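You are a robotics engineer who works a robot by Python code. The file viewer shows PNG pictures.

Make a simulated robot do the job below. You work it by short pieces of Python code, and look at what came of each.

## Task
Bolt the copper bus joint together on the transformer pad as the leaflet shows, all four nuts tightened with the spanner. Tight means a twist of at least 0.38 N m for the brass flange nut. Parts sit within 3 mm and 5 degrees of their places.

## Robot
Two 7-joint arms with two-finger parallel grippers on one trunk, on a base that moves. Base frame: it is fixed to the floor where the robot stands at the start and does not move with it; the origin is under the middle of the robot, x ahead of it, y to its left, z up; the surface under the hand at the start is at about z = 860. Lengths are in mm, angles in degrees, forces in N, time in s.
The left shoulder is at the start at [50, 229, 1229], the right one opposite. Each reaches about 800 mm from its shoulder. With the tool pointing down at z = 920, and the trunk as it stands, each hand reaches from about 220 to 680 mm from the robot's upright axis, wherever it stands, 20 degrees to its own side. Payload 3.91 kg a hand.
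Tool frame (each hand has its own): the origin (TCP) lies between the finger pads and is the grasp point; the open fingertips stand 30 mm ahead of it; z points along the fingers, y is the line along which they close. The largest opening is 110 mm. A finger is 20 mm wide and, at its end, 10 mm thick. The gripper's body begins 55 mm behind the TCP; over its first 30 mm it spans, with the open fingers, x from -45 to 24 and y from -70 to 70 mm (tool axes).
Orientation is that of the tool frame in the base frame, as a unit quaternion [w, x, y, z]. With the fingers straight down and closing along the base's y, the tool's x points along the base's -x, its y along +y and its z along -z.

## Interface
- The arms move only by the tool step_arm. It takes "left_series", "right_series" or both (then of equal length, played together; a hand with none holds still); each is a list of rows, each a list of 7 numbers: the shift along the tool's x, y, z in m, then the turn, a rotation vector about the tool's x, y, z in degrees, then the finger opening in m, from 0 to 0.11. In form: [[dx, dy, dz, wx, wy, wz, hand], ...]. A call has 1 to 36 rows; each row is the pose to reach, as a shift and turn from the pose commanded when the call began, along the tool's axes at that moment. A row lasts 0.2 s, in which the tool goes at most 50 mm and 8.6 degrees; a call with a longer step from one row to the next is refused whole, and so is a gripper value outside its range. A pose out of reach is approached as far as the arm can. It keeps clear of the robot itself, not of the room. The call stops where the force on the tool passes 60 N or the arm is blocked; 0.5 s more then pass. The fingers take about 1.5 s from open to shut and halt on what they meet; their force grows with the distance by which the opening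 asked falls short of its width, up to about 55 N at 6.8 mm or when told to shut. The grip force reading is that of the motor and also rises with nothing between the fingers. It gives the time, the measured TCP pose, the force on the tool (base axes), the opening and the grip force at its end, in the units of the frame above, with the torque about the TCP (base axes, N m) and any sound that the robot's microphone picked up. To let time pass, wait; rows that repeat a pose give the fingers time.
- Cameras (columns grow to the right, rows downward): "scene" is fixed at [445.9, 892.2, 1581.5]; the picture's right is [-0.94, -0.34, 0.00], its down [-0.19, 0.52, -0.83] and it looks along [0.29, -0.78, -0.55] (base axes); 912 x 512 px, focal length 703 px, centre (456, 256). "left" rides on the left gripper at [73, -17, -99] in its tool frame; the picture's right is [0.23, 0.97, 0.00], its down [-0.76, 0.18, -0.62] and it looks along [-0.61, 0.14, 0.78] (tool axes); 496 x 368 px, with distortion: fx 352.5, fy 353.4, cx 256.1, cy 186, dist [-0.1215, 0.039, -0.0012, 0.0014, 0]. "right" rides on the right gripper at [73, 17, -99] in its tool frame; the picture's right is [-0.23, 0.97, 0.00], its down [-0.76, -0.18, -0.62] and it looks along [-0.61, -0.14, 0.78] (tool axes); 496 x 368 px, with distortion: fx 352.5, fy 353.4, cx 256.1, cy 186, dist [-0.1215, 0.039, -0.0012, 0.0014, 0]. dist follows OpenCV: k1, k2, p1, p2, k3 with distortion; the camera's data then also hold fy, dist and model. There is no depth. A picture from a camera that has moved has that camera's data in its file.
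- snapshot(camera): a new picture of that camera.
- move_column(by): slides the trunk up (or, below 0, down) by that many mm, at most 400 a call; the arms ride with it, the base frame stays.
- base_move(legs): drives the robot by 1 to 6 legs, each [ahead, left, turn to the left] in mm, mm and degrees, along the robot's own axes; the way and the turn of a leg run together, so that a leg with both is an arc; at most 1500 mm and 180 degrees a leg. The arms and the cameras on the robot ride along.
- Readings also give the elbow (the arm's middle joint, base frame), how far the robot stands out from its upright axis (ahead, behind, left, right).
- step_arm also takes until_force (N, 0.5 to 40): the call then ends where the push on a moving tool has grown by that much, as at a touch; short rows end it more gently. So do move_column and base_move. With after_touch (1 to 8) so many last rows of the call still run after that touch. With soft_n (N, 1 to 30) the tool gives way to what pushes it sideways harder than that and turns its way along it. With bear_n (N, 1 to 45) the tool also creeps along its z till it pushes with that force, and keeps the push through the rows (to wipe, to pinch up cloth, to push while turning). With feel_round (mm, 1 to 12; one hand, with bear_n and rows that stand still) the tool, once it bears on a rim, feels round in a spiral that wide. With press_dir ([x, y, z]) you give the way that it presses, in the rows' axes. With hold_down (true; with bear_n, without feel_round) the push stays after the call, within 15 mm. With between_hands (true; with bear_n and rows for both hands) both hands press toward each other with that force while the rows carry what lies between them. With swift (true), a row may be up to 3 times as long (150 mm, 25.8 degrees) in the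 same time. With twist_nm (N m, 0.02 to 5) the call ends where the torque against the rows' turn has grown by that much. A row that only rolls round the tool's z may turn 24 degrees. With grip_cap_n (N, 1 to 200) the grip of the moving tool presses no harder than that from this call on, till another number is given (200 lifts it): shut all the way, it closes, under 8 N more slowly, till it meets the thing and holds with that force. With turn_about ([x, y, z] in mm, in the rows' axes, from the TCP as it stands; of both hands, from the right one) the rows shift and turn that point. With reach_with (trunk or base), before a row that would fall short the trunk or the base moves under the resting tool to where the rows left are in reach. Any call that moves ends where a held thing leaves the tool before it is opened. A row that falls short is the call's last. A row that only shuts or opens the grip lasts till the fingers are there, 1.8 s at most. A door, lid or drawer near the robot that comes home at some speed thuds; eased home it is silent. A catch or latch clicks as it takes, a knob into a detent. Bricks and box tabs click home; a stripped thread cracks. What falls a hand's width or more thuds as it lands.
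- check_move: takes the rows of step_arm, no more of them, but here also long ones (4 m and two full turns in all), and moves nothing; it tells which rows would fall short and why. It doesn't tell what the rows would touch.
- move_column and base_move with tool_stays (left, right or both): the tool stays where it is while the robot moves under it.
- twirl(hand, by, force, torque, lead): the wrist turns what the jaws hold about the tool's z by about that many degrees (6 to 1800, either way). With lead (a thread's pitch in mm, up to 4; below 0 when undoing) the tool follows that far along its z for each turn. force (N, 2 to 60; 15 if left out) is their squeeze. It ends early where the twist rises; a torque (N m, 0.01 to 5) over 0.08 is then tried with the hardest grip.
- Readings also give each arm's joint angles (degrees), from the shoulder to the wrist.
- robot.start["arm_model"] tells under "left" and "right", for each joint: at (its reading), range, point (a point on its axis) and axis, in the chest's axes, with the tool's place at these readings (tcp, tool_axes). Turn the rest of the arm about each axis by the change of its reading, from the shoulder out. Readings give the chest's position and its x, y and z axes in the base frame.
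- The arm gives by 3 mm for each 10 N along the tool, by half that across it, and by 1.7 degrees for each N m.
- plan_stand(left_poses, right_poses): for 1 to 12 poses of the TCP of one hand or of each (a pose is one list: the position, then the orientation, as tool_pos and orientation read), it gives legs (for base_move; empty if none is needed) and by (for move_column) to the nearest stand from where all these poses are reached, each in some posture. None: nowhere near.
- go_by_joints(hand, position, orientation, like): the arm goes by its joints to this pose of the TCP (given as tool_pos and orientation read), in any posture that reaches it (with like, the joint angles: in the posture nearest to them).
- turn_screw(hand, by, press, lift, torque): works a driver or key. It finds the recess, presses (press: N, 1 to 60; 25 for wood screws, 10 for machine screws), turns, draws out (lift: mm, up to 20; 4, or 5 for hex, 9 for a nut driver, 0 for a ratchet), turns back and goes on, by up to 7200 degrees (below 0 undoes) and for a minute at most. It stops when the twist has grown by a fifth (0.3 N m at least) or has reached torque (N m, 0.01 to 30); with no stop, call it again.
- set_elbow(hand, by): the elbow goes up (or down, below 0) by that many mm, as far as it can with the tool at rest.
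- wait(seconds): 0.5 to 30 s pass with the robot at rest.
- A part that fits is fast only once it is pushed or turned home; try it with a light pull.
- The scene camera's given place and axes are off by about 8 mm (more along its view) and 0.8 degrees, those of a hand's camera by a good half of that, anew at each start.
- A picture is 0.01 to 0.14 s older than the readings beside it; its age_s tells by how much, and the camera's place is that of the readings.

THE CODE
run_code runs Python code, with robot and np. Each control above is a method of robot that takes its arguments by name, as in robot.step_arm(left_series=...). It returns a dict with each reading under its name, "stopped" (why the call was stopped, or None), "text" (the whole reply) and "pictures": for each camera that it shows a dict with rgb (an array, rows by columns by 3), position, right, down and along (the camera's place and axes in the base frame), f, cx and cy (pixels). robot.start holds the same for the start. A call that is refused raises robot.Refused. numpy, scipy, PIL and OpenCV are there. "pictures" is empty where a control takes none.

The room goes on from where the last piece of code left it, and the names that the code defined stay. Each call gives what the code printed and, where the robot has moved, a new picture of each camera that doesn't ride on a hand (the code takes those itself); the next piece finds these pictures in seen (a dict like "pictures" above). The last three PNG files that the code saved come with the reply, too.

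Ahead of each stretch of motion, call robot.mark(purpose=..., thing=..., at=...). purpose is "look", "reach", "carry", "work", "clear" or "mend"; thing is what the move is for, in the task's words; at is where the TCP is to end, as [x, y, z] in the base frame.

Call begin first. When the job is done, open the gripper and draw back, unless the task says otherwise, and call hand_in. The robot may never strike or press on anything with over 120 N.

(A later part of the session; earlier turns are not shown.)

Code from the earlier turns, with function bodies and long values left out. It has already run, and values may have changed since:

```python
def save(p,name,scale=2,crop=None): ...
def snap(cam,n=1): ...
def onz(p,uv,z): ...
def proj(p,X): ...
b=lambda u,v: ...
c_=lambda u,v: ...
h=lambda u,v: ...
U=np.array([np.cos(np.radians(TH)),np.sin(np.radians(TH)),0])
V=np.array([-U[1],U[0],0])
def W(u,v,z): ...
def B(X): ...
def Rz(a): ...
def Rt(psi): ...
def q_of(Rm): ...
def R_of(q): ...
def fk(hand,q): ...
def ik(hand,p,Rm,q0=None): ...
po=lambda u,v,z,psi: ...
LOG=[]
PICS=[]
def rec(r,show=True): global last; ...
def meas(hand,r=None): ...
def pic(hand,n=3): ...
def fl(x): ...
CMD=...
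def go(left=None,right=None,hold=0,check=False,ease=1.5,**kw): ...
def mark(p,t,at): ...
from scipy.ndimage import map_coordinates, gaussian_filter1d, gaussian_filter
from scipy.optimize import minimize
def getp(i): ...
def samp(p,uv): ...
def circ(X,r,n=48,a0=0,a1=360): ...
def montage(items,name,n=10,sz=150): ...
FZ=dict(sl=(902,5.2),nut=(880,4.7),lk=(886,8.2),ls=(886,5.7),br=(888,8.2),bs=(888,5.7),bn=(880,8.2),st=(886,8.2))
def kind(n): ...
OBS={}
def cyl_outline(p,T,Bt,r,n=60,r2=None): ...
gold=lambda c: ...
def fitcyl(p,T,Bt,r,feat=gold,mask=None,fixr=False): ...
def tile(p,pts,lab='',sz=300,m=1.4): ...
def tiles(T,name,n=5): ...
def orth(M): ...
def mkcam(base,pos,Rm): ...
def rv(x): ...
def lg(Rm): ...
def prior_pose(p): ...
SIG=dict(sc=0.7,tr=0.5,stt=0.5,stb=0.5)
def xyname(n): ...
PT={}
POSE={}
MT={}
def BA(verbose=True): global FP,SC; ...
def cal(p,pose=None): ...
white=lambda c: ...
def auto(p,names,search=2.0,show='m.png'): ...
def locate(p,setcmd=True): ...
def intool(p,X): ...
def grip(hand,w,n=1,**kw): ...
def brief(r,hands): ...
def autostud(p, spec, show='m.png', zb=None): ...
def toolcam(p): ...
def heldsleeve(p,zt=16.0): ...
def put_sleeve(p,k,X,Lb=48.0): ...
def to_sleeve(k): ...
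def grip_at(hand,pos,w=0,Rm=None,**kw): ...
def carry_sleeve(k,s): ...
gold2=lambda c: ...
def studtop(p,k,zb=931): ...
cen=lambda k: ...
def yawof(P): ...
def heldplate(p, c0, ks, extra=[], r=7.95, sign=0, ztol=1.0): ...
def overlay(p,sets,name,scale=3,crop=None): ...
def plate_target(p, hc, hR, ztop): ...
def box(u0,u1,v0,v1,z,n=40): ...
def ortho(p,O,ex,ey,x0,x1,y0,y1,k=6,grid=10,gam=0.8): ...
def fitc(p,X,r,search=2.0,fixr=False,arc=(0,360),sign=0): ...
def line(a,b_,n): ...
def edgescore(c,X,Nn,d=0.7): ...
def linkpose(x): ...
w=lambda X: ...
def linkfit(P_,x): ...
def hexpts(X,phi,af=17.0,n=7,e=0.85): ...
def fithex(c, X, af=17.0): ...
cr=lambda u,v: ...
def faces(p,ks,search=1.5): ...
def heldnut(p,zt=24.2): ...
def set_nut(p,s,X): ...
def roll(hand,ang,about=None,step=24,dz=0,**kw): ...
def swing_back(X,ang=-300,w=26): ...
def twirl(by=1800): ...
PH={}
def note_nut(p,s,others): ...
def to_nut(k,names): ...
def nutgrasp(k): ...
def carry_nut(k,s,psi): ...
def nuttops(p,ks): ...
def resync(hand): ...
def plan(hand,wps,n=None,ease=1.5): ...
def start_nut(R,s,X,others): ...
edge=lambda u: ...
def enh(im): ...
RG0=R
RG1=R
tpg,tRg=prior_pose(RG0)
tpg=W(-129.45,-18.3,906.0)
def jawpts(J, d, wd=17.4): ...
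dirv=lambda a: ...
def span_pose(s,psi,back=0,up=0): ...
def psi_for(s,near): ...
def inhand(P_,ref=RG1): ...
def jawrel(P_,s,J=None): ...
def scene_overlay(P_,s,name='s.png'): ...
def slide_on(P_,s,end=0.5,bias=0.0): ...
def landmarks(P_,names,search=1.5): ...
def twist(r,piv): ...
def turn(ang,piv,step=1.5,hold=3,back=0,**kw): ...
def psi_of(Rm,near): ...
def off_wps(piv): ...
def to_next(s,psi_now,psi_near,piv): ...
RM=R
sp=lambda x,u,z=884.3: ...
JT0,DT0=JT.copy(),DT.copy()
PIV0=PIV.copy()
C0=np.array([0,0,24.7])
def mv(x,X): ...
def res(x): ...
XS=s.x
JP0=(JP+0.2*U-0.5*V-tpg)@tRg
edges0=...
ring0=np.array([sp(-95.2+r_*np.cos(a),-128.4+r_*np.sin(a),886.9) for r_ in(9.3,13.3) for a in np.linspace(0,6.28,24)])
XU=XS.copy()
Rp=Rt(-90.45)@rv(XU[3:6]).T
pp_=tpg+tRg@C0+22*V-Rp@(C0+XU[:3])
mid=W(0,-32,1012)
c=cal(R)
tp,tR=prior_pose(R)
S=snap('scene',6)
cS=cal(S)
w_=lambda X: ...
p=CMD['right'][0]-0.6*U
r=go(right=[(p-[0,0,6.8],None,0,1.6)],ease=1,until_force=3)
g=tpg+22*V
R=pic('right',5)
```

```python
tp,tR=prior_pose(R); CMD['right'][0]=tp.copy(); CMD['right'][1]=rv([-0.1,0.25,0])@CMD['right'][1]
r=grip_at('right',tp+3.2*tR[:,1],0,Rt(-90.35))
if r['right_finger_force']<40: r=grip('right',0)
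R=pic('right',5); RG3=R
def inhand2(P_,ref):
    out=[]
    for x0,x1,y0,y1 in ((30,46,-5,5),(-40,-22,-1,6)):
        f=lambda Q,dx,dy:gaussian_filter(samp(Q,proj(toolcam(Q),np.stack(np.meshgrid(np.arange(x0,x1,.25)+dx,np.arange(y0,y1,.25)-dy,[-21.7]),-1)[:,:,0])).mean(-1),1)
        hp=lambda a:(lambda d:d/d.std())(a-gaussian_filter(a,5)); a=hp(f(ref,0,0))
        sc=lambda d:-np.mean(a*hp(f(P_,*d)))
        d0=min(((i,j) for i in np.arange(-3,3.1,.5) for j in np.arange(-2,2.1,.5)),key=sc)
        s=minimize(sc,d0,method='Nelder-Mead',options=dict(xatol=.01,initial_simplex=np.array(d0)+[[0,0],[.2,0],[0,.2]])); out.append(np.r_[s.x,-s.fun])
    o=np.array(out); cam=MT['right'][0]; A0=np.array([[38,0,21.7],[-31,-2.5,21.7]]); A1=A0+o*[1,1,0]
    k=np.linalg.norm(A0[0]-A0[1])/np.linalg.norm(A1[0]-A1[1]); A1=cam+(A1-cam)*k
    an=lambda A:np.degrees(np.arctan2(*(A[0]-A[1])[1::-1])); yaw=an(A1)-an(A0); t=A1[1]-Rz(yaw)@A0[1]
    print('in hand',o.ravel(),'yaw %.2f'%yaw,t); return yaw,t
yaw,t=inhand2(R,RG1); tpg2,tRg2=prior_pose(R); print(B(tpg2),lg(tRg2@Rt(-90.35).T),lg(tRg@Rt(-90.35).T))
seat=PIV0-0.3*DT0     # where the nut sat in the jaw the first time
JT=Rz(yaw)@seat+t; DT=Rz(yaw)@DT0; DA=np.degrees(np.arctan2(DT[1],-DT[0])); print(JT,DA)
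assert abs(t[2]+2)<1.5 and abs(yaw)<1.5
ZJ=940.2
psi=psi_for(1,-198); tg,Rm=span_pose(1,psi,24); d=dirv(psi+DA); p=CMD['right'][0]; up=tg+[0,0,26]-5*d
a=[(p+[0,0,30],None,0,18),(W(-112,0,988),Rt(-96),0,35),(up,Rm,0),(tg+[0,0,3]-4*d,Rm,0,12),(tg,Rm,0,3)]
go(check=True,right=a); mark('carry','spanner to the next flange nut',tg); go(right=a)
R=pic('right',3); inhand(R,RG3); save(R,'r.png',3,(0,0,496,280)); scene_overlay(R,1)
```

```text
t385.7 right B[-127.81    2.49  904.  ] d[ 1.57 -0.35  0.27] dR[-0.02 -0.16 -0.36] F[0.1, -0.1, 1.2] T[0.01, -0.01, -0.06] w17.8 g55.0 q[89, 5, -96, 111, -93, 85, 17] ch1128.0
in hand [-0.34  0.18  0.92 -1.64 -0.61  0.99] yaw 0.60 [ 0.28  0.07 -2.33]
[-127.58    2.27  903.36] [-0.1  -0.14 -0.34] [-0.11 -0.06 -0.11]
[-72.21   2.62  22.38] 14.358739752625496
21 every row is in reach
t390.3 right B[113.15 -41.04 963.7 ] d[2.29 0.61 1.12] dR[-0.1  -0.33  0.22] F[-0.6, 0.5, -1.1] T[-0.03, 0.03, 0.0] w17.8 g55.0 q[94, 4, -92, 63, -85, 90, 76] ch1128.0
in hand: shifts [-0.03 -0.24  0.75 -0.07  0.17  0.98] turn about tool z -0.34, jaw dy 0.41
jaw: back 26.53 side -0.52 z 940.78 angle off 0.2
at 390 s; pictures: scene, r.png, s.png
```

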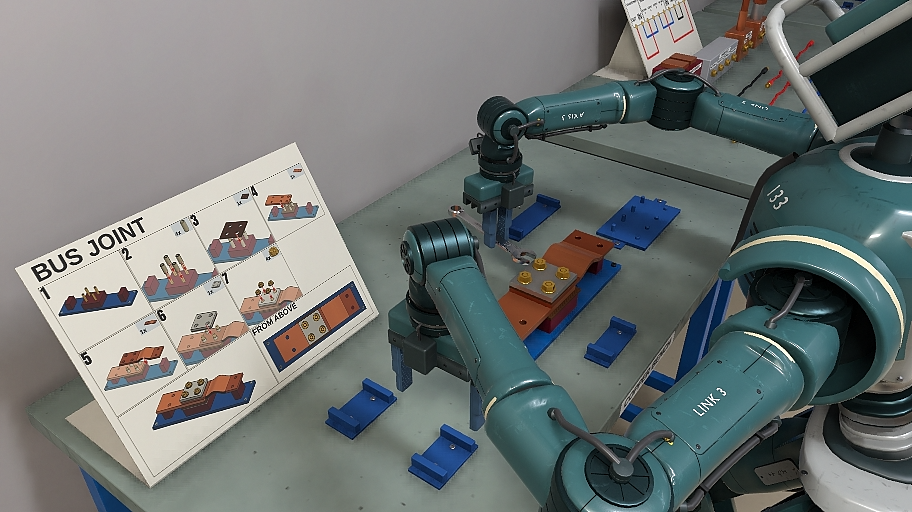

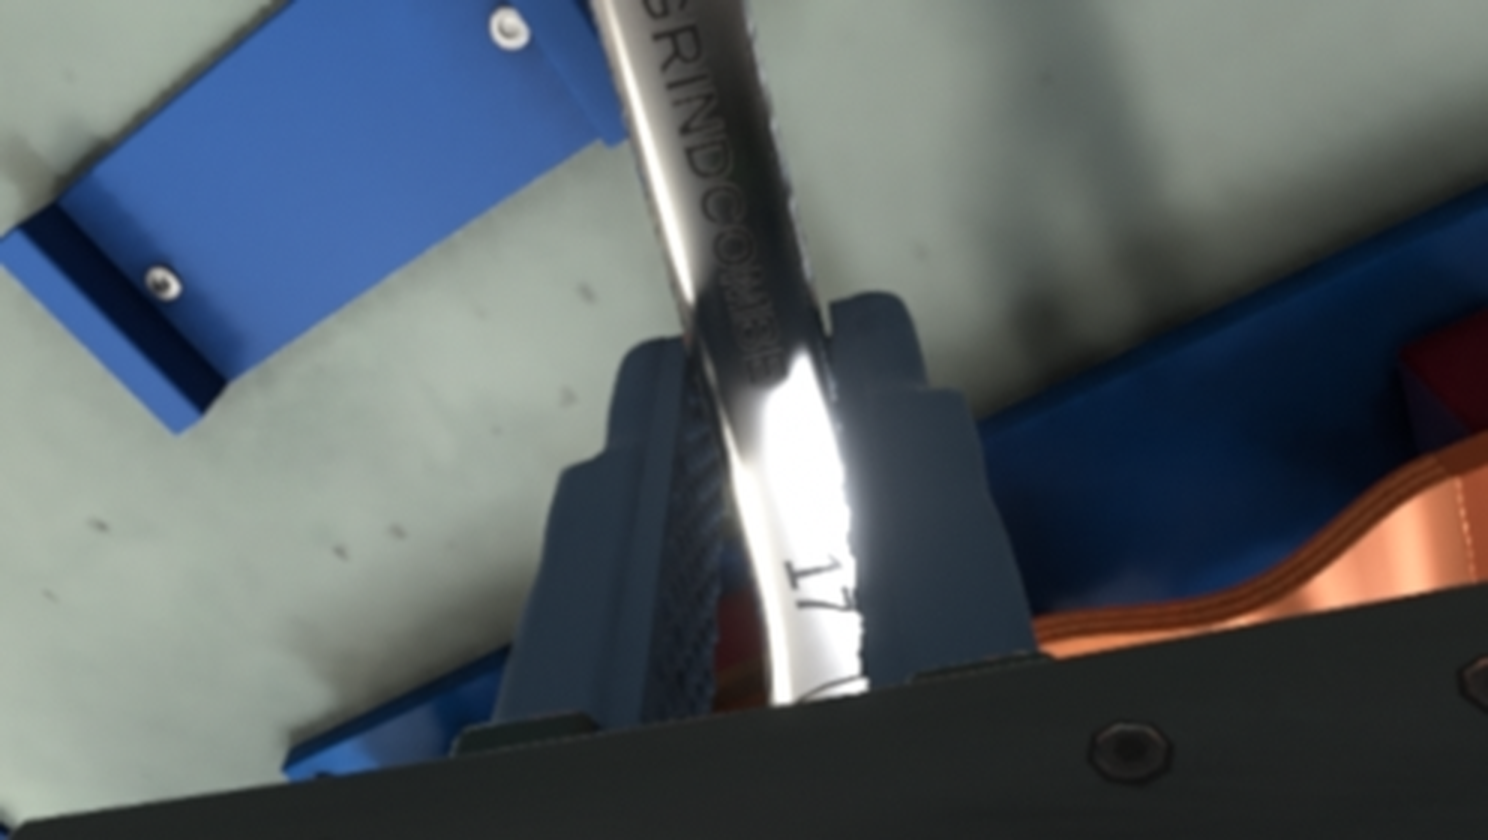

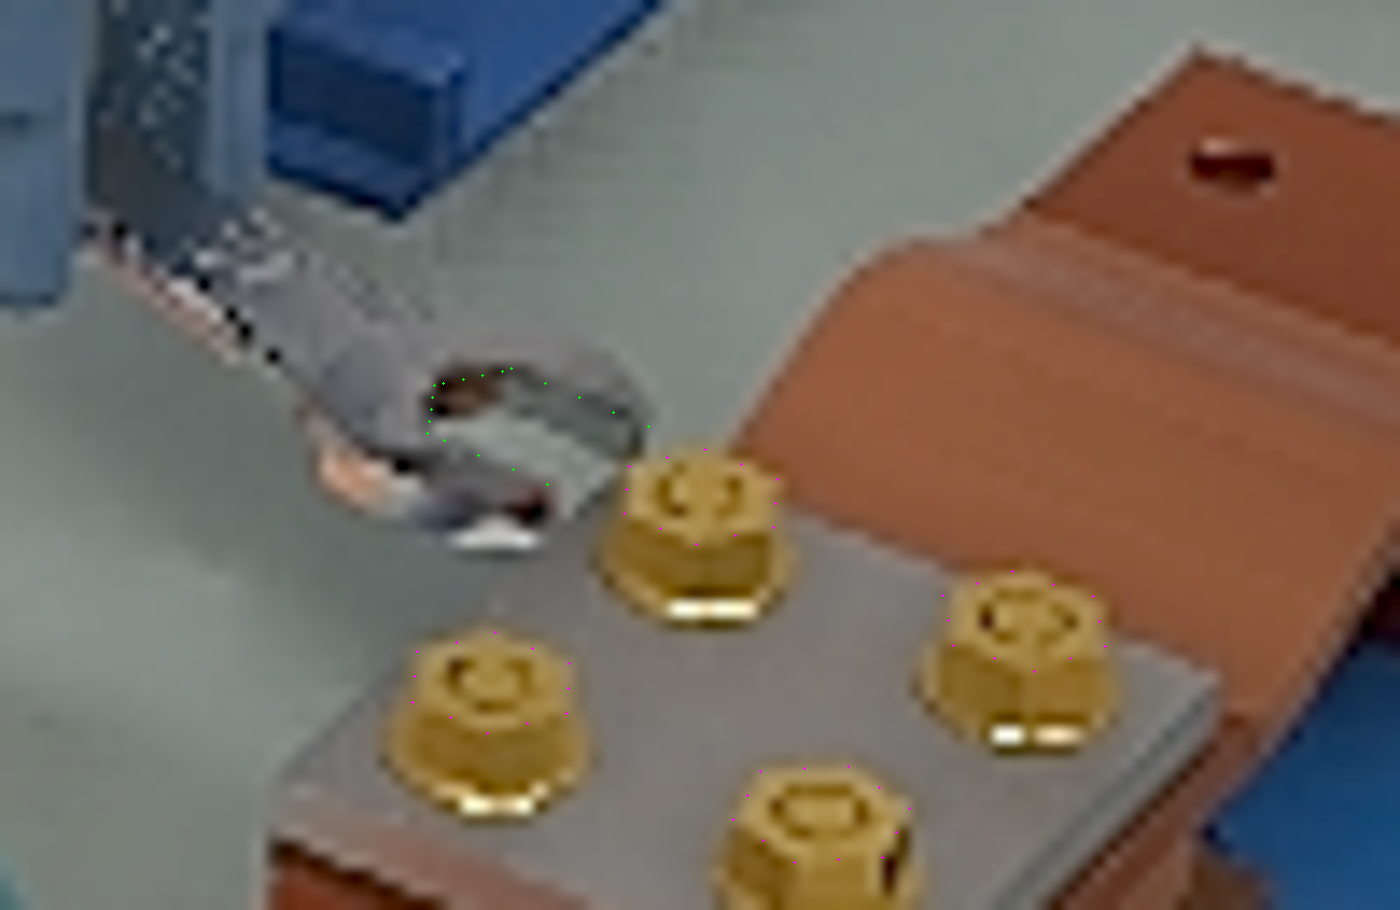

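```python
FZ['bw']=(865.2,3.5); SIG['bw']=0.4; c=cal(R)
PT['bw0']=onz(c,(510/3-.5,28/3-.5),865.2); PT['bw1']=onz(c,(162/3-.5,283/3-.5),865.2)
it=[]
for P_ in PICS[40:66]+[RM,R]:
    if (P_['id'] in POSE or P_ is R or P_ is RM) and P_['hand']=='right':
        c=cal(P_)
        for n in ('bw0','bw1'):
            q=proj(c,PT[n])
            if (PT[n]-c['position'])@c['along']>100 and 8<q[0]<488 and 6<q[1]<edge(q[0])-5:
                X,rr,s=fitc(c,PT[n],3.5,1.5,sign=-1)
                if samp(c,proj(c,circ(X,2.3,8)))[:,0].mean()>110 and samp(c,proj(c,circ(X,6,8)))[:,0].mean()<80: OBS[P_['id'],n]=proj(c,X); it.append((c,X,rr,f"{P_['id']} {n}")); print(P_['id'],n,B(X))
montage(it,'m2.png',8,160); BA(False); locate(R)
print(B(PT['bw0']),B(PT['bw1']))
JT=JT+[0,0.4,0]; DT=Rz(-0.34)@DT; DA=np.degrees(np.arctan2(DT[1],-DT[0])); RG4=R
jawrel(R,1)
```

```text
49 bw0 [166.79 -17.88 865.2 ]
51 bw0 [166.7  -17.68 865.2 ]
55 bw0 [166.   -17.39 865.2 ]
56 bw0 [166.53 -17.57 865.2 ]
57 bw0 [166.57 -17.59 865.2 ]
74 bw0 [165.64 -17.45 865.2 ]
74 bw1 [166.33  75.42 865.2 ]
79 bw0 [166.2  -17.41 865.2 ]
79 bw1 [166.84  75.48 865.2 ]
located [113.15 -40.9  963.53] vs cmd [2.3  0.75 0.95] [-0.09 -0.28  0.23] res [ 0.1  0.1  0.  -0.  -0.4  0.1 -0.   0.   0.1  0. ]
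[165.94 -17.59 865.7 ] [166.6   75.05 865.7 ]
jaw: back 26.19 side 0.05 z 940.79 angle off 0.6
at 390 s; pictures: m2.png
```

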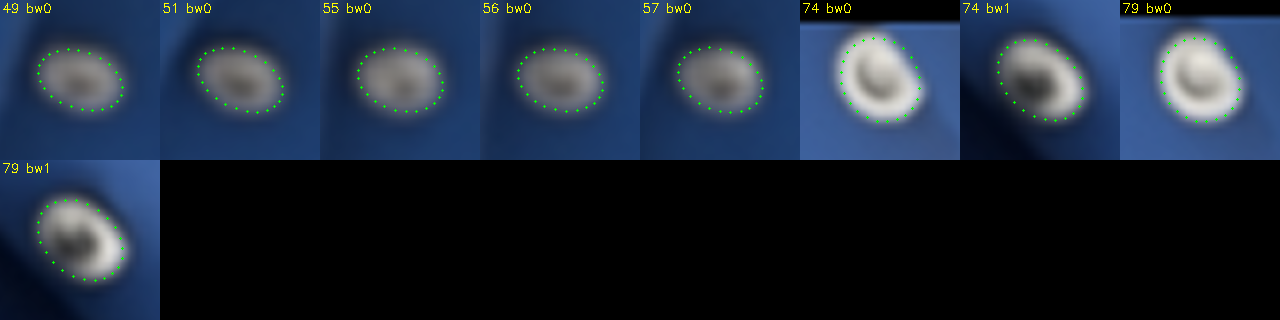

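```python
save(R,'r.png',2)
S,cS,ring=scene_overlay(R,1)
S2=snap('scene',4); save(S2,'s2.png',1.5)
print(B(CMD['right'][0]),psi_of(CMD['right'][1],-197),CMD['right'][2])
```

```text
jaw: back 26.19 side 0.05 z 940.79 angle off 0.6
[113.15 -40.9  963.53] -197.5587397526255 0
at 390 s; pictures: r.png, s.png, s2.png
```

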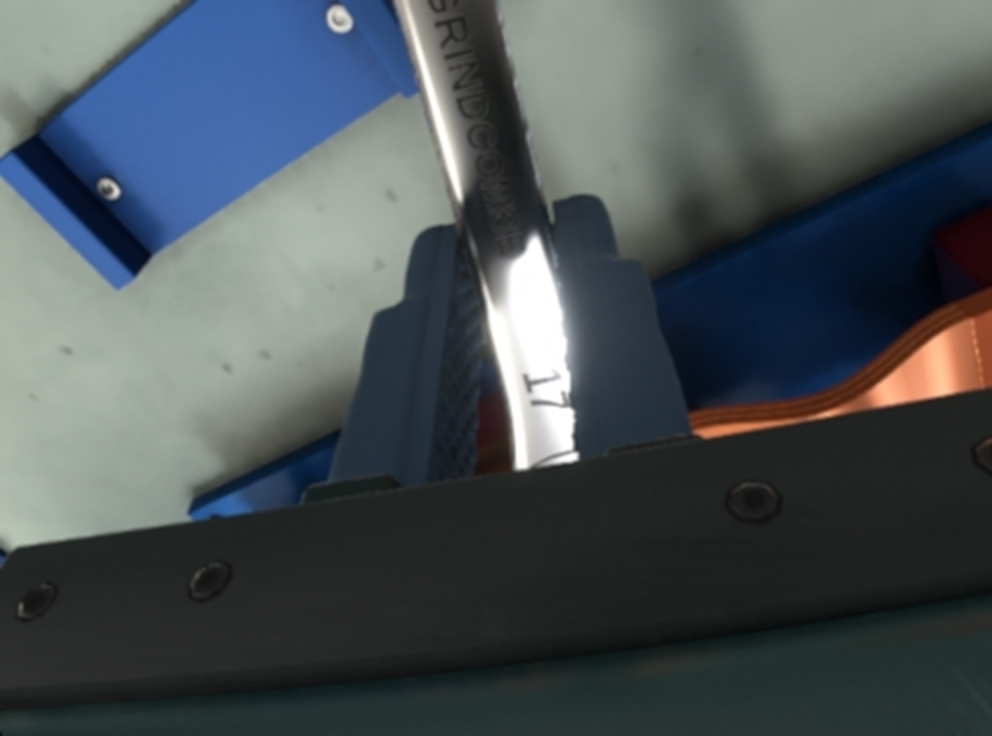

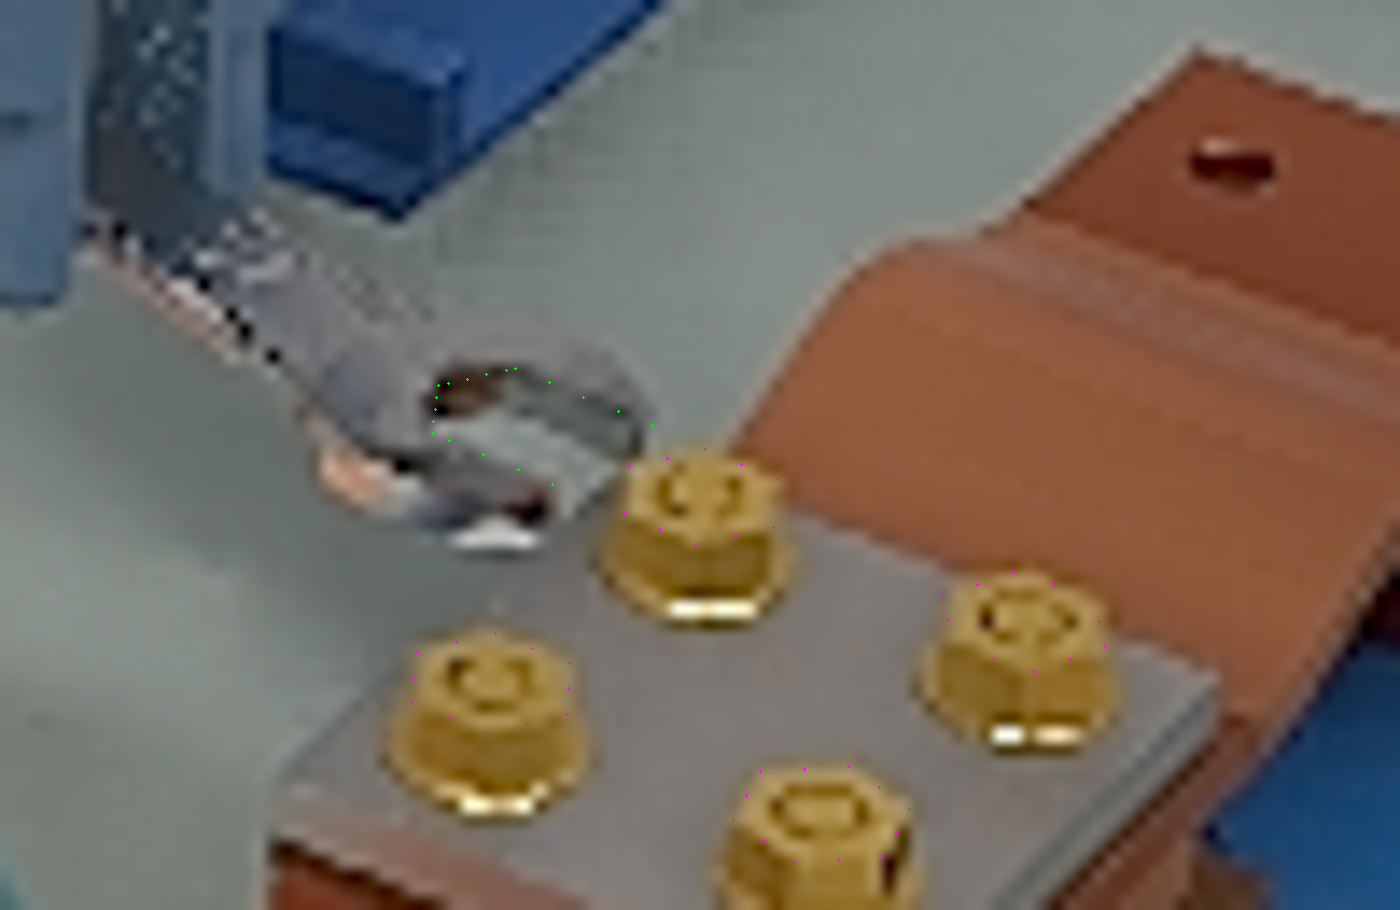

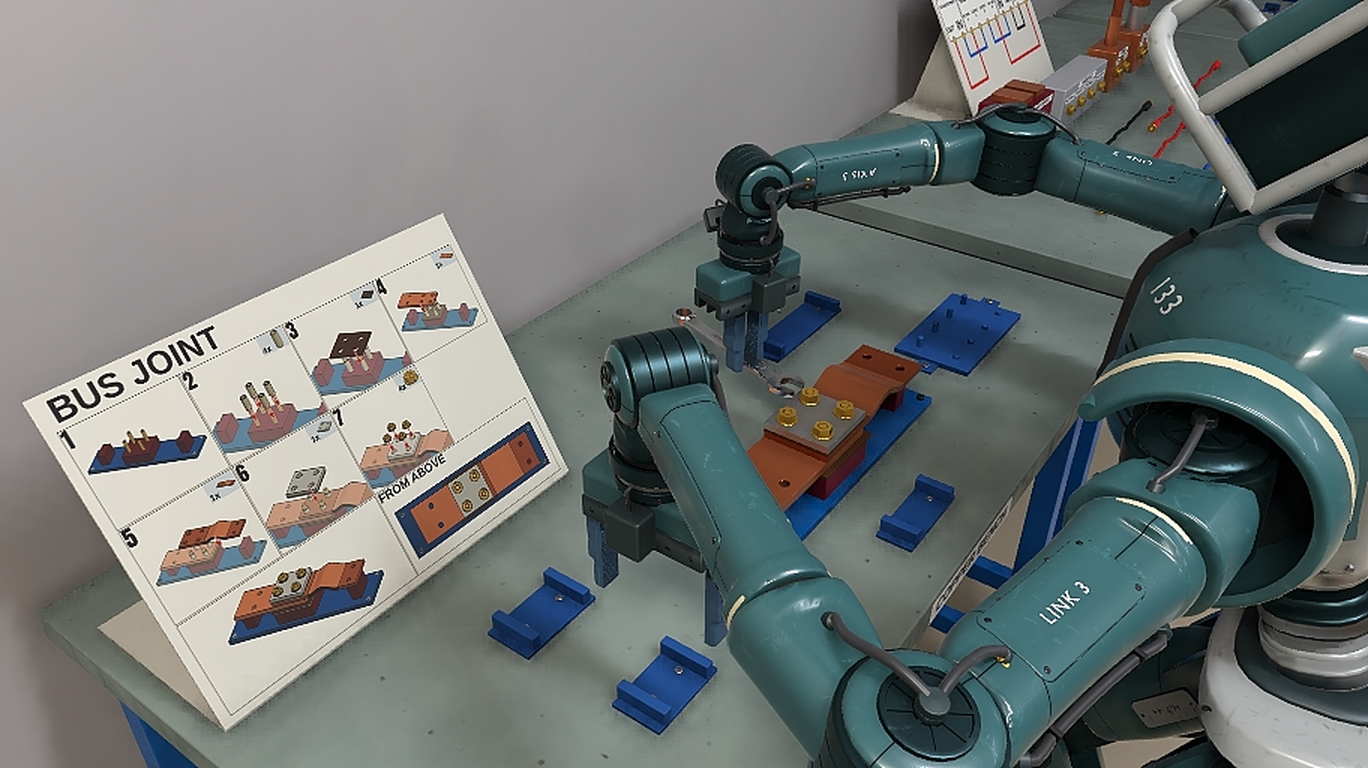

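```python
r=slide_on(R,1,end=0.3)
R=pic('right')
c=cal(R); print({n:proj(c,PT[n]).round() for n in ['bw0','bw1','sc0','sc1','sc2','sc3']})
save(R,'r.png',2)
S,cS,ring=scene_overlay(R,1)
```

```text
jaw: back 26.19 side 0.05 z 940.79 angle off 0.6
t392.9 right B[ 87.43 -39.38 962.6 ] d[ 0.16  0.27 -0.34] dR[ 0.01 -0.36 -0.11] F[3.6, -0.7, -0.9] T[-0.02, -0.04, -0.04] w17.8 g55.3 q[95, 7, -92, 72, -85, 90, 82] ch1128.0
force along -3.6 side -0.5
{'bw0': array([138., -37.]), 'bw1': array([22., 60.]), 'sc0': array([547., 133.]), 'sc1': array([538.,  26.]), 'sc2': array([150., 293.]), 'sc3': array([ 88., 244.])}
jaw: back -0.05 side -0.07 z 939.92 angle off 0.3
at 393 s; pictures: scene, r.png, s.png
```

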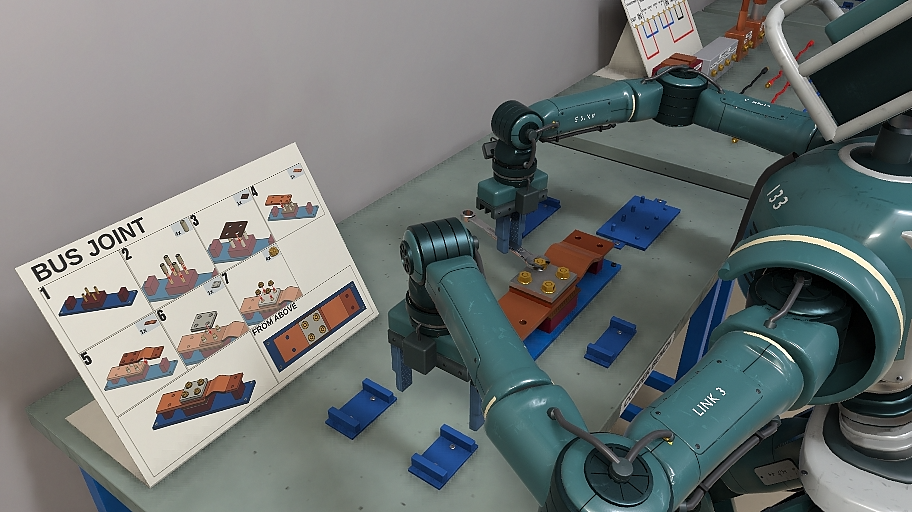

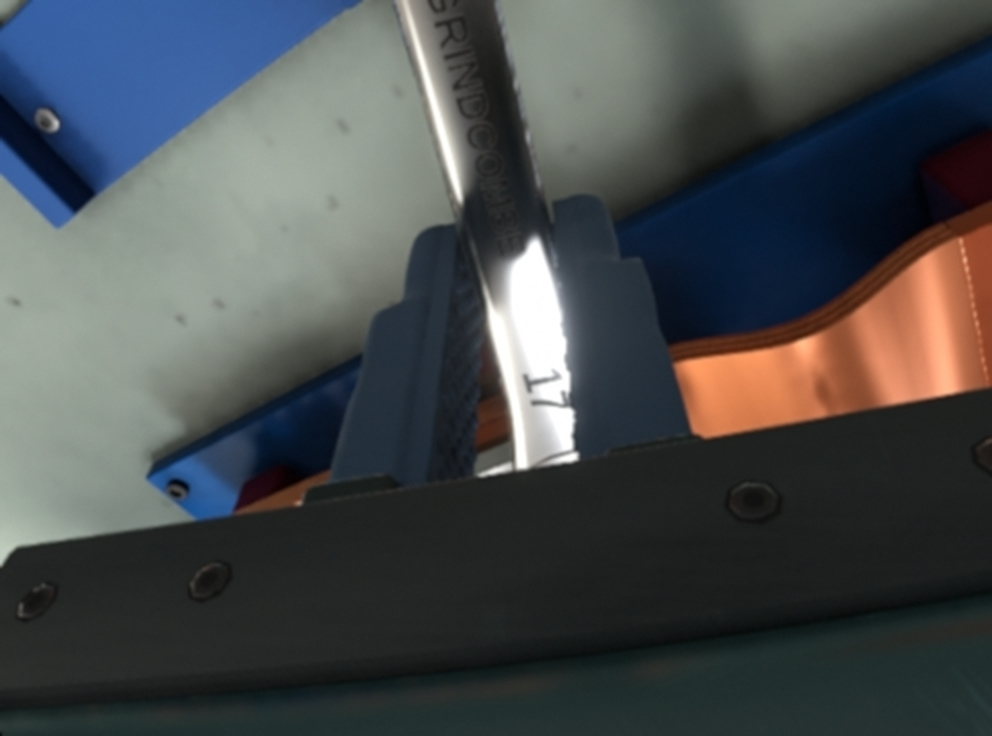

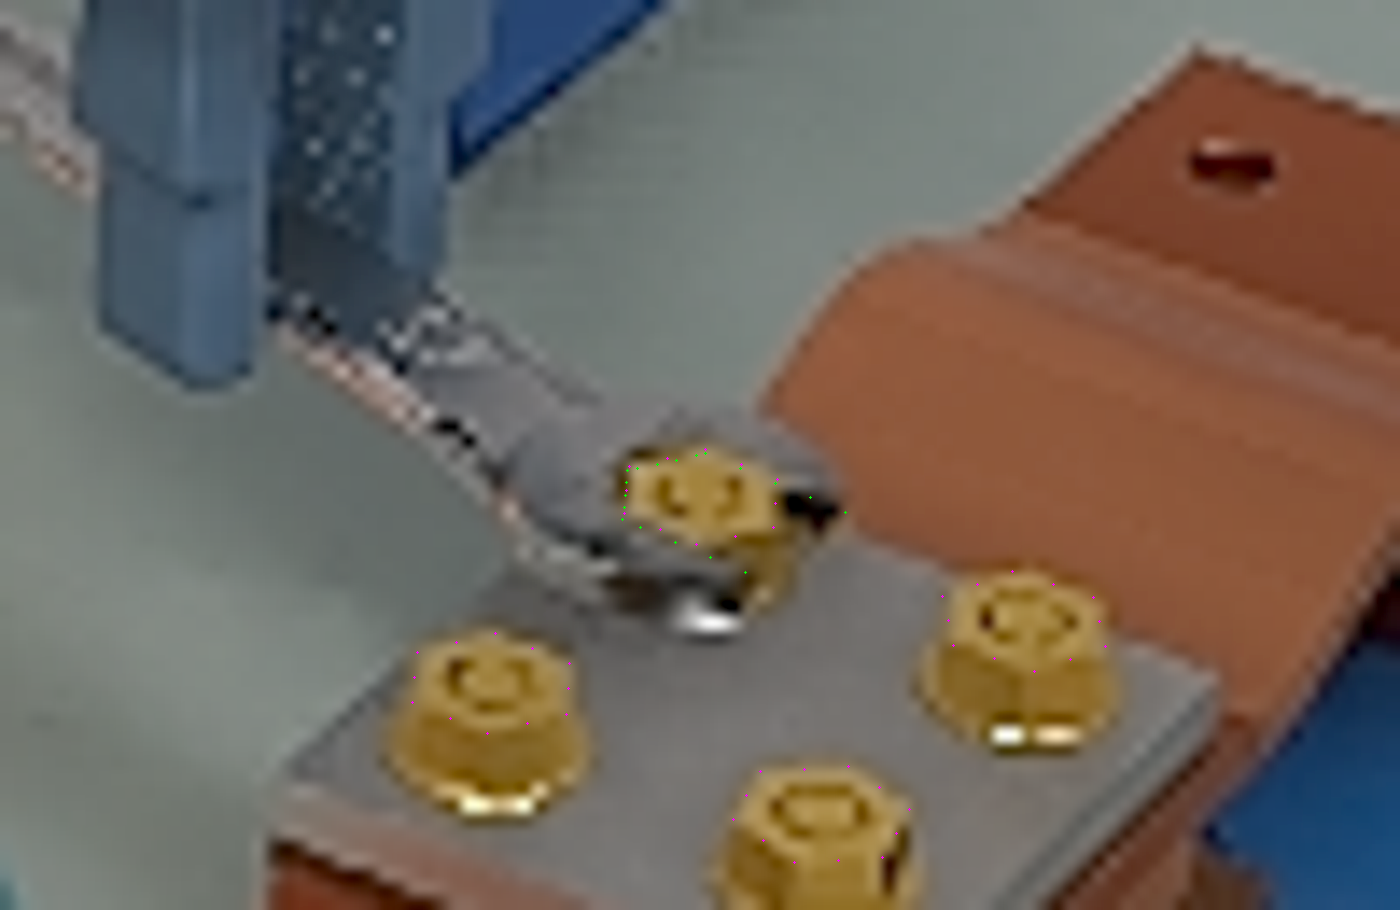

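```python
landmarks(R,['bw1','sc3']); locate(R,False); jawrel(R,1)
PIV=intool(R,PT['ntp1']);PIV[2]=JT[2]; print(PIV)
p0,R0_,_=CMD['right']; print('in cmd frame',(PT['ntp1']-p0)@R0_)
inhand(R,RG4)
```

```text
located [ 87.18 -39.95 962.97] vs cmd [-0.09 -0.29  0.03] [ 0.05 -0.37 -0.06] res [-0.4 -0.3  0.6  0.6  0.6 -0.1  0.5  0.1 -0.2  0.1]
jaw: back 0.29 side -0.12 z 940.22 angle off 0.3
[-72.47   3.2   22.38]
in cmd frame [-72.37   3.36  19.38]
in hand: shifts [ 0.   -0.02  1.   -0.    0.04  0.99] turn about tool z -0.05, jaw dy 0.08
at 393 s; pictures: none, as the robot has not moved
```

```python
PIV=np.array([-72.5,3.25,22.4])
M=turn(37,PIV,step=2,back=0.3,twist_nm=0.55)
print(LOG[-1].keys())
R=pic('right'); save(R,'r.png',2); inhand(R,RG4)
S,cS,ring=scene_overlay(R,1)
```

```text
t398.6 right B[ 61.5  -78.52 963.1 ] d[-0.65 -0.44  0.16] dR[-0.04 -0.25  0.06] F[7.1, 1.4, -1.5] T[-0.16, -0.15, 0.23] w17.8 g55.2 q[96, 16, -93, 84, -85, 89, 122] ch1129.3
   >> None {'left_mean force': [-0.3, 0.23, 0.03], 'right_mean force': [7.03, 1.01, -0.59]}
   psi 125.5 twist about the stud 0.73 N m; force along -3.1 side -6.4 up -0.6
dict_keys(['stopped', 'text', 't', 'left_tool_pos', 'left_orientation', 'left_force', 'left_mean force', 'left_ft_torque', 'left_width', 'left_finger_force', 'left_joint angles', 'left_elbow', 'right_tool_pos', 'right_orientation', 'right_force', 'right_mean force', 'right_ft_torque', 'right_width', 'right_finger_force', 'right_joint angles', 'right_elbow', "right joints allow a turn about the tool's z of", 'trunk travel left (down, up)', 'robot x, y, heading', 'stands out', 'chest position', 'chest axes'])
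in hand: shifts [-0.19 -0.62  0.67  2.25  1.33  0.15] turn about tool z -1.62, jaw dy 2.47
jaw: back -0.09 side 0.37 z 940.45 angle off 23.4
at 399 s; pictures: scene, r.png, s.png
```

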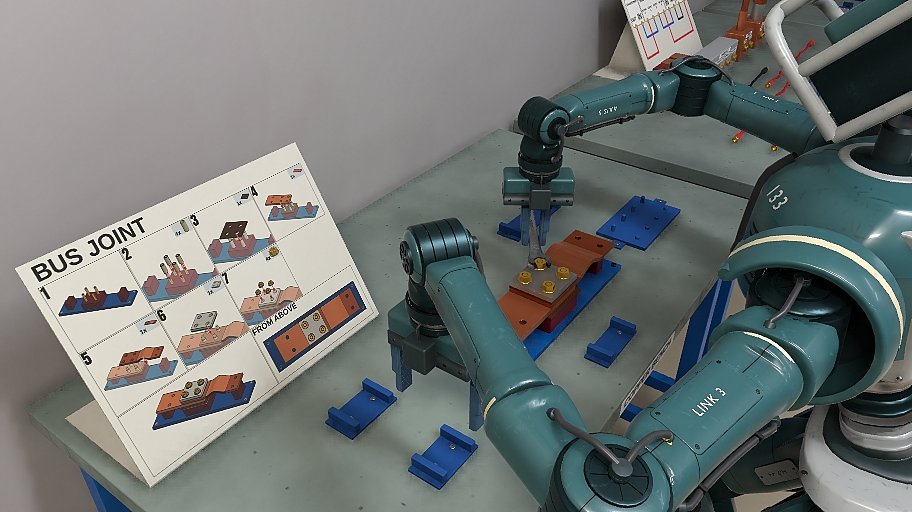

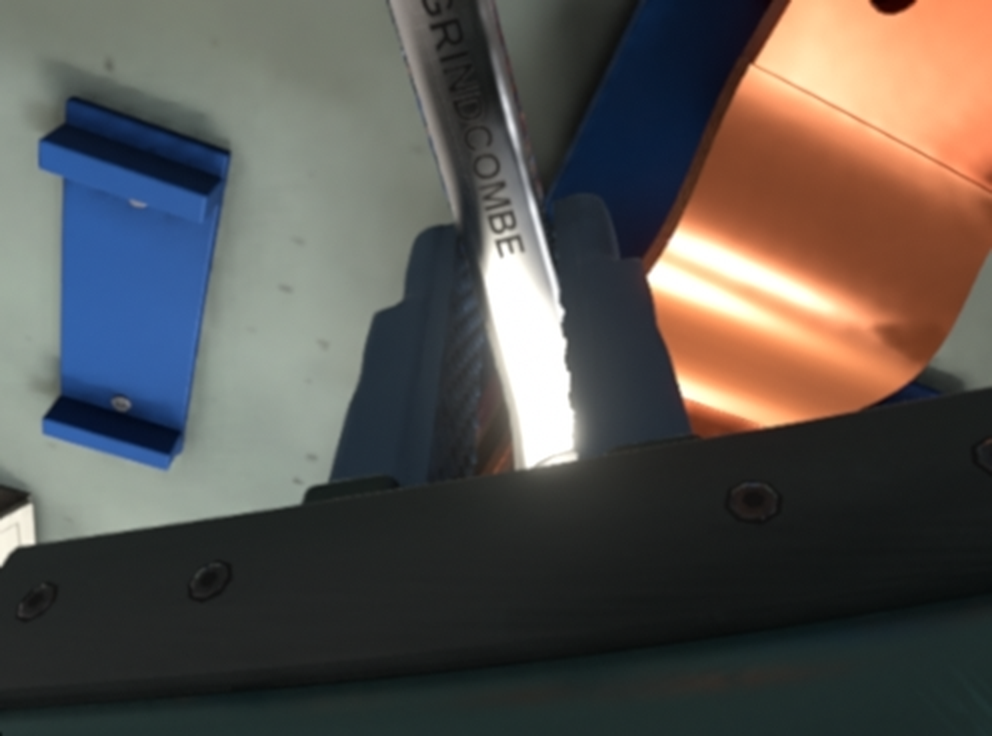

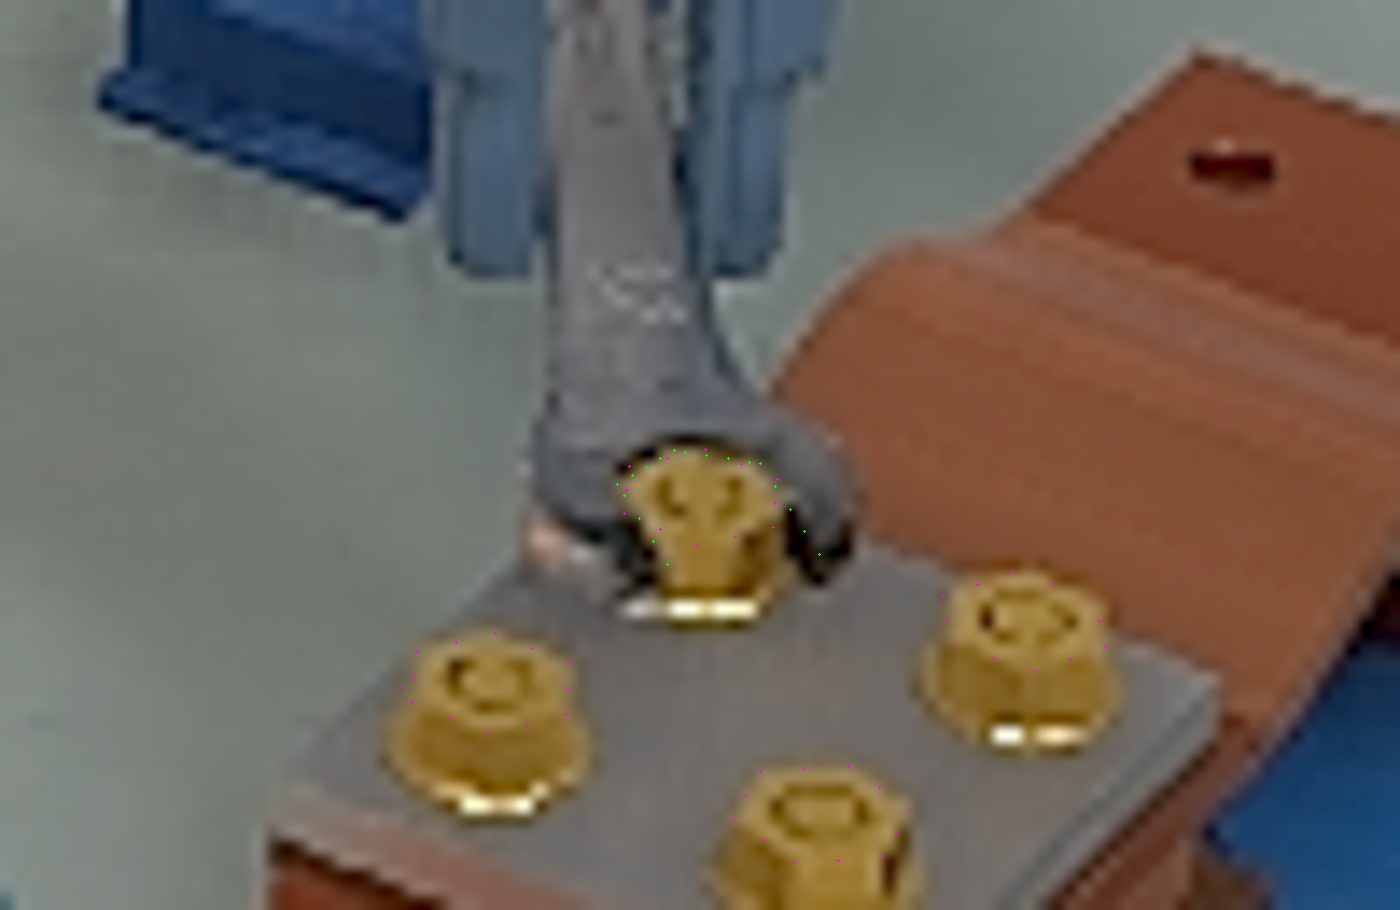

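```python
def ease_off(ang,piv,back=1.5,hold=2):
    sh=-DT*[1,1,0]*back; n=2
    rows=[fl(sh*(k/n)**2/1000)+[0,0,-ang*k/n,0] for k in range(1,n+1)]; rows+=[rows[-1]]*hold
    p0,R0_,w0=CMD['right']; R1=R0_@Rz(-ang); tg=p0+R0_@(piv+sh)-R1@piv
    mark('clear','spanner off the flange nut',tg)
    r=rec(robot.step_arm(right_series=rows,turn_about=fl(piv)),False)
    CMD['right']=[tg,R1,w0]; brief(r,['right'])
    return twist(r,piv)
print(LOG[-1]['text'][-600:])
ease_off(2.5,PIV,hold=0)
R=pic('right'); inhand(R,RG4)
```

```text
001, 0.818, -0.576, 0.002]
right_force: [7.1, 1.4, -1.5]
right_mean force: [7.03, 1.01, -0.59]
right_ft_torque: [-0.16, -0.15, 0.23]
right_width: 17.8
right_finger_force: 55.2
right_joint angles: [95.7, 15.8, -93.1, 84.1, -84.7, 88.9, 122.4]
right_elbow: [461.2, -334.3, 1159.2]
right joints allow a turn about the tool's z of: [50.0, -290.0]
trunk travel left (down, up): [-349.0, 154.0]
robot x, y, heading: [207.3, 47.7, -16.0]
stands out: [543.0, 295.0, 596.0, 353.0]
chest position: [205.2, 47.9, 1129.3]
chest axes: [[0.9614, -0.2753, -0.0008], [0.2753, 0.9614, -0.0004], [0.0008, 0.0001, 1.0]]
t399.3 right B[ 64.75 -76.04 963.9 ] d[-1.01  1.    0.96] dR[-0.03 -0.25 -0.22] F[1.2, 0.8, -1.3] T[0.07, 0.0, -0.12] w17.6 g55.2 q[96, 15, -93, 83, -85, 89, 120] ch1128.2
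   psi 127.7 twist about the stud -0.02 N m; force along -0.1 side -1.4 up -1.3
in hand: shifts [-0.53 -3.44  0.71  0.61  1.03  0.16] turn about tool z -3.71, jaw dy 3.62
at 399 s; pictures: scene
```

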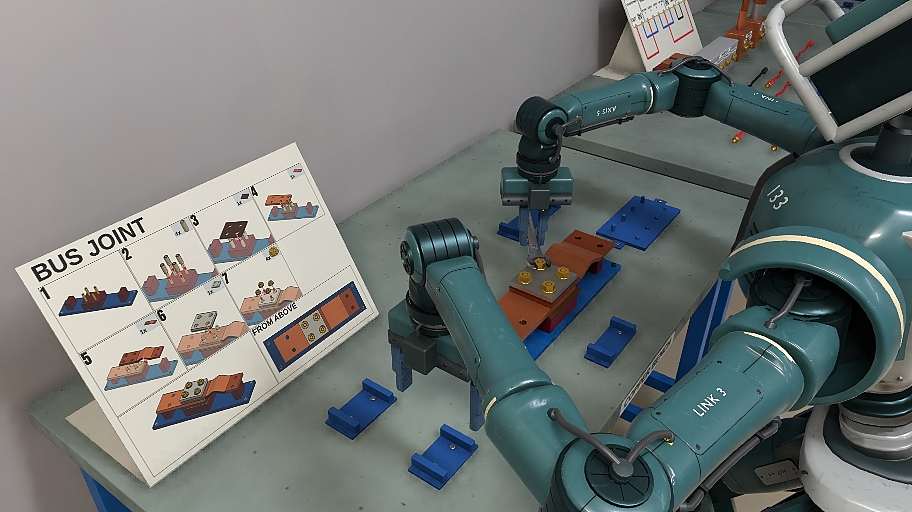

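```python
def draw_off(L=21):
    p,Rm,_=CMD['right']; d=(Rm@DT)*[1,1,0]; tg=p-L*d
    mark('clear','spanner off the flange nut',tg)
    r=go(right=[(tg,None,0,4.5)],ease=1,until_force=5)
    return r
PH[1]=(26.8-35)%60
r=draw_off()
R=pic('right'); save(R,'r.png',2)
S,cS,ring=scene_overlay(R,1)
```

```text
t400.8 right B[ 79.3  -90.01 963.  ] d[-3.15 -0.23  0.06] dR[ 0.06 -0.32  0.03] F[0.5, 0.0, -1.5] T[0.01, 0.0, 0.02] w17.6 g55.2 q[95, 16, -93, 80, -85, 89, 116] ch1128.2
jaw: back 21.05 side 1.44 z 940.11 angle off 0.8
at 401 s; pictures: scene, r.png, s.png
```

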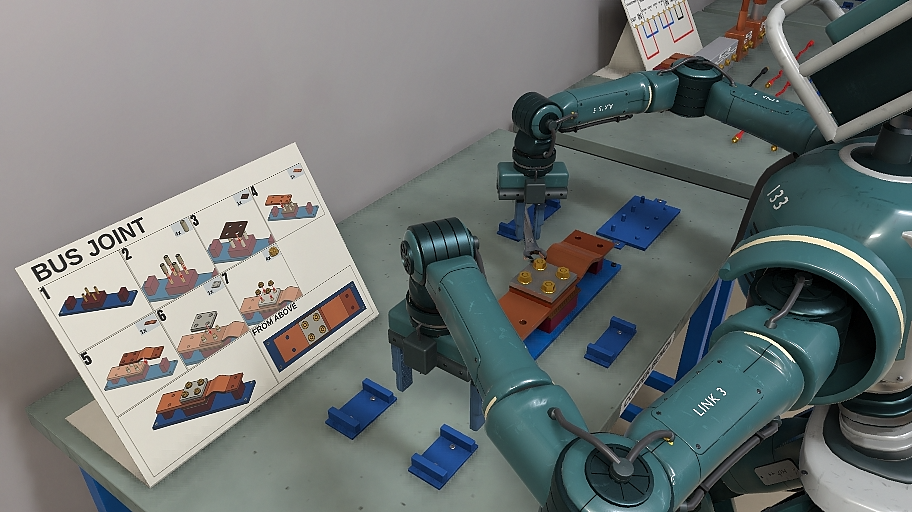

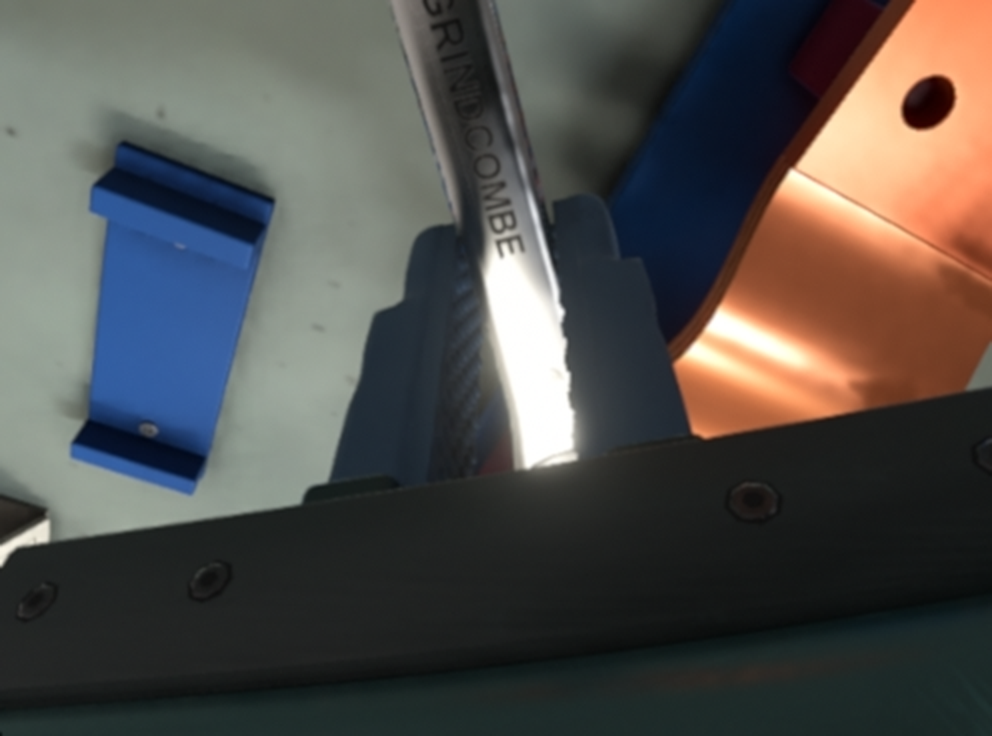

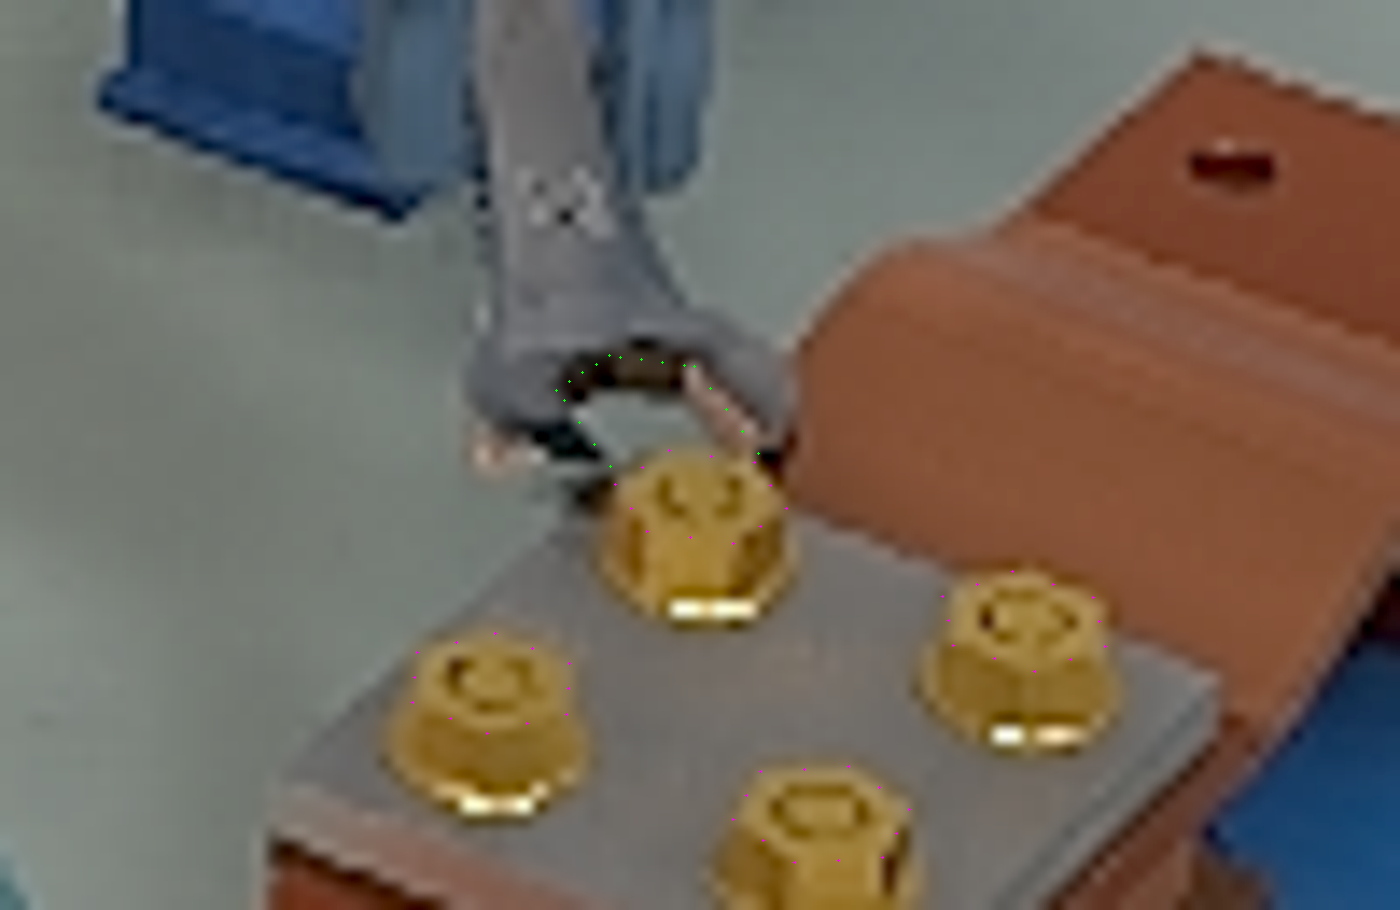

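```python
def next_wps(s,psi,back=24,lift=20):
    p,R0_,_=CMD['right']; d0=(R0_@DT)*[1,1,0]
    ps0=psi_of(R0_,psi); 
    tg,Rm=span_pose(s,psi,back); d=dirv(psi+DA)
    J0=p+R0_@JT-5*d0+[0,0,lift*0.7]; J1=tg+Rm@JT-5*d+[0,0,lift*0.7]
    return p,R0_,J0,J1,tg,Rm,d
psi3=psi_for(3,-136); print(psi3)
p,R0_,J0,J1,tg,Rm,d=next_wps(3,psi3)
ps0=psi_of(R0_,-230); print(ps0)
wps=[(J0-R0_@JT,R0_,0,9)]
for f in (1/3,2/3,1):
    Rk=Rt(ps0+(psi3-ps0)*f); Jk=J0+(J1-J0)*f+[0,0,8*np.sin(np.pi*f)]
    wps.append((Jk-Rk@JT,Rk,0,30))
wps+=[(tg+[0,0,3]-4*d,Rm,0,8),(tg,Rm,0,3)]
for w in wps: print(B(w[0]),B(w[0]+w[1]@JT))
go(right=wps,check=True)
```

```text
-136.19491149762416
-232.0587397526255
[ 86.43 -92.82 976.94] [ 39.65 -37.73 954.56]
[106.17 -30.55 983.75] [ 37.33  -8.56 961.37]
[105.06  38.39 983.63] [ 35.01  20.6  961.25]
[ 82.71 101.93 976.58] [ 32.69  49.77 954.2 ]
[ 82.19 101.08 965.58] [ 32.17  48.92 943.2 ]
[ 80.1   97.67 962.58] [ 30.08  45.51 940.2 ]
18 every row is in reach
at 401 s; pictures: scene
```

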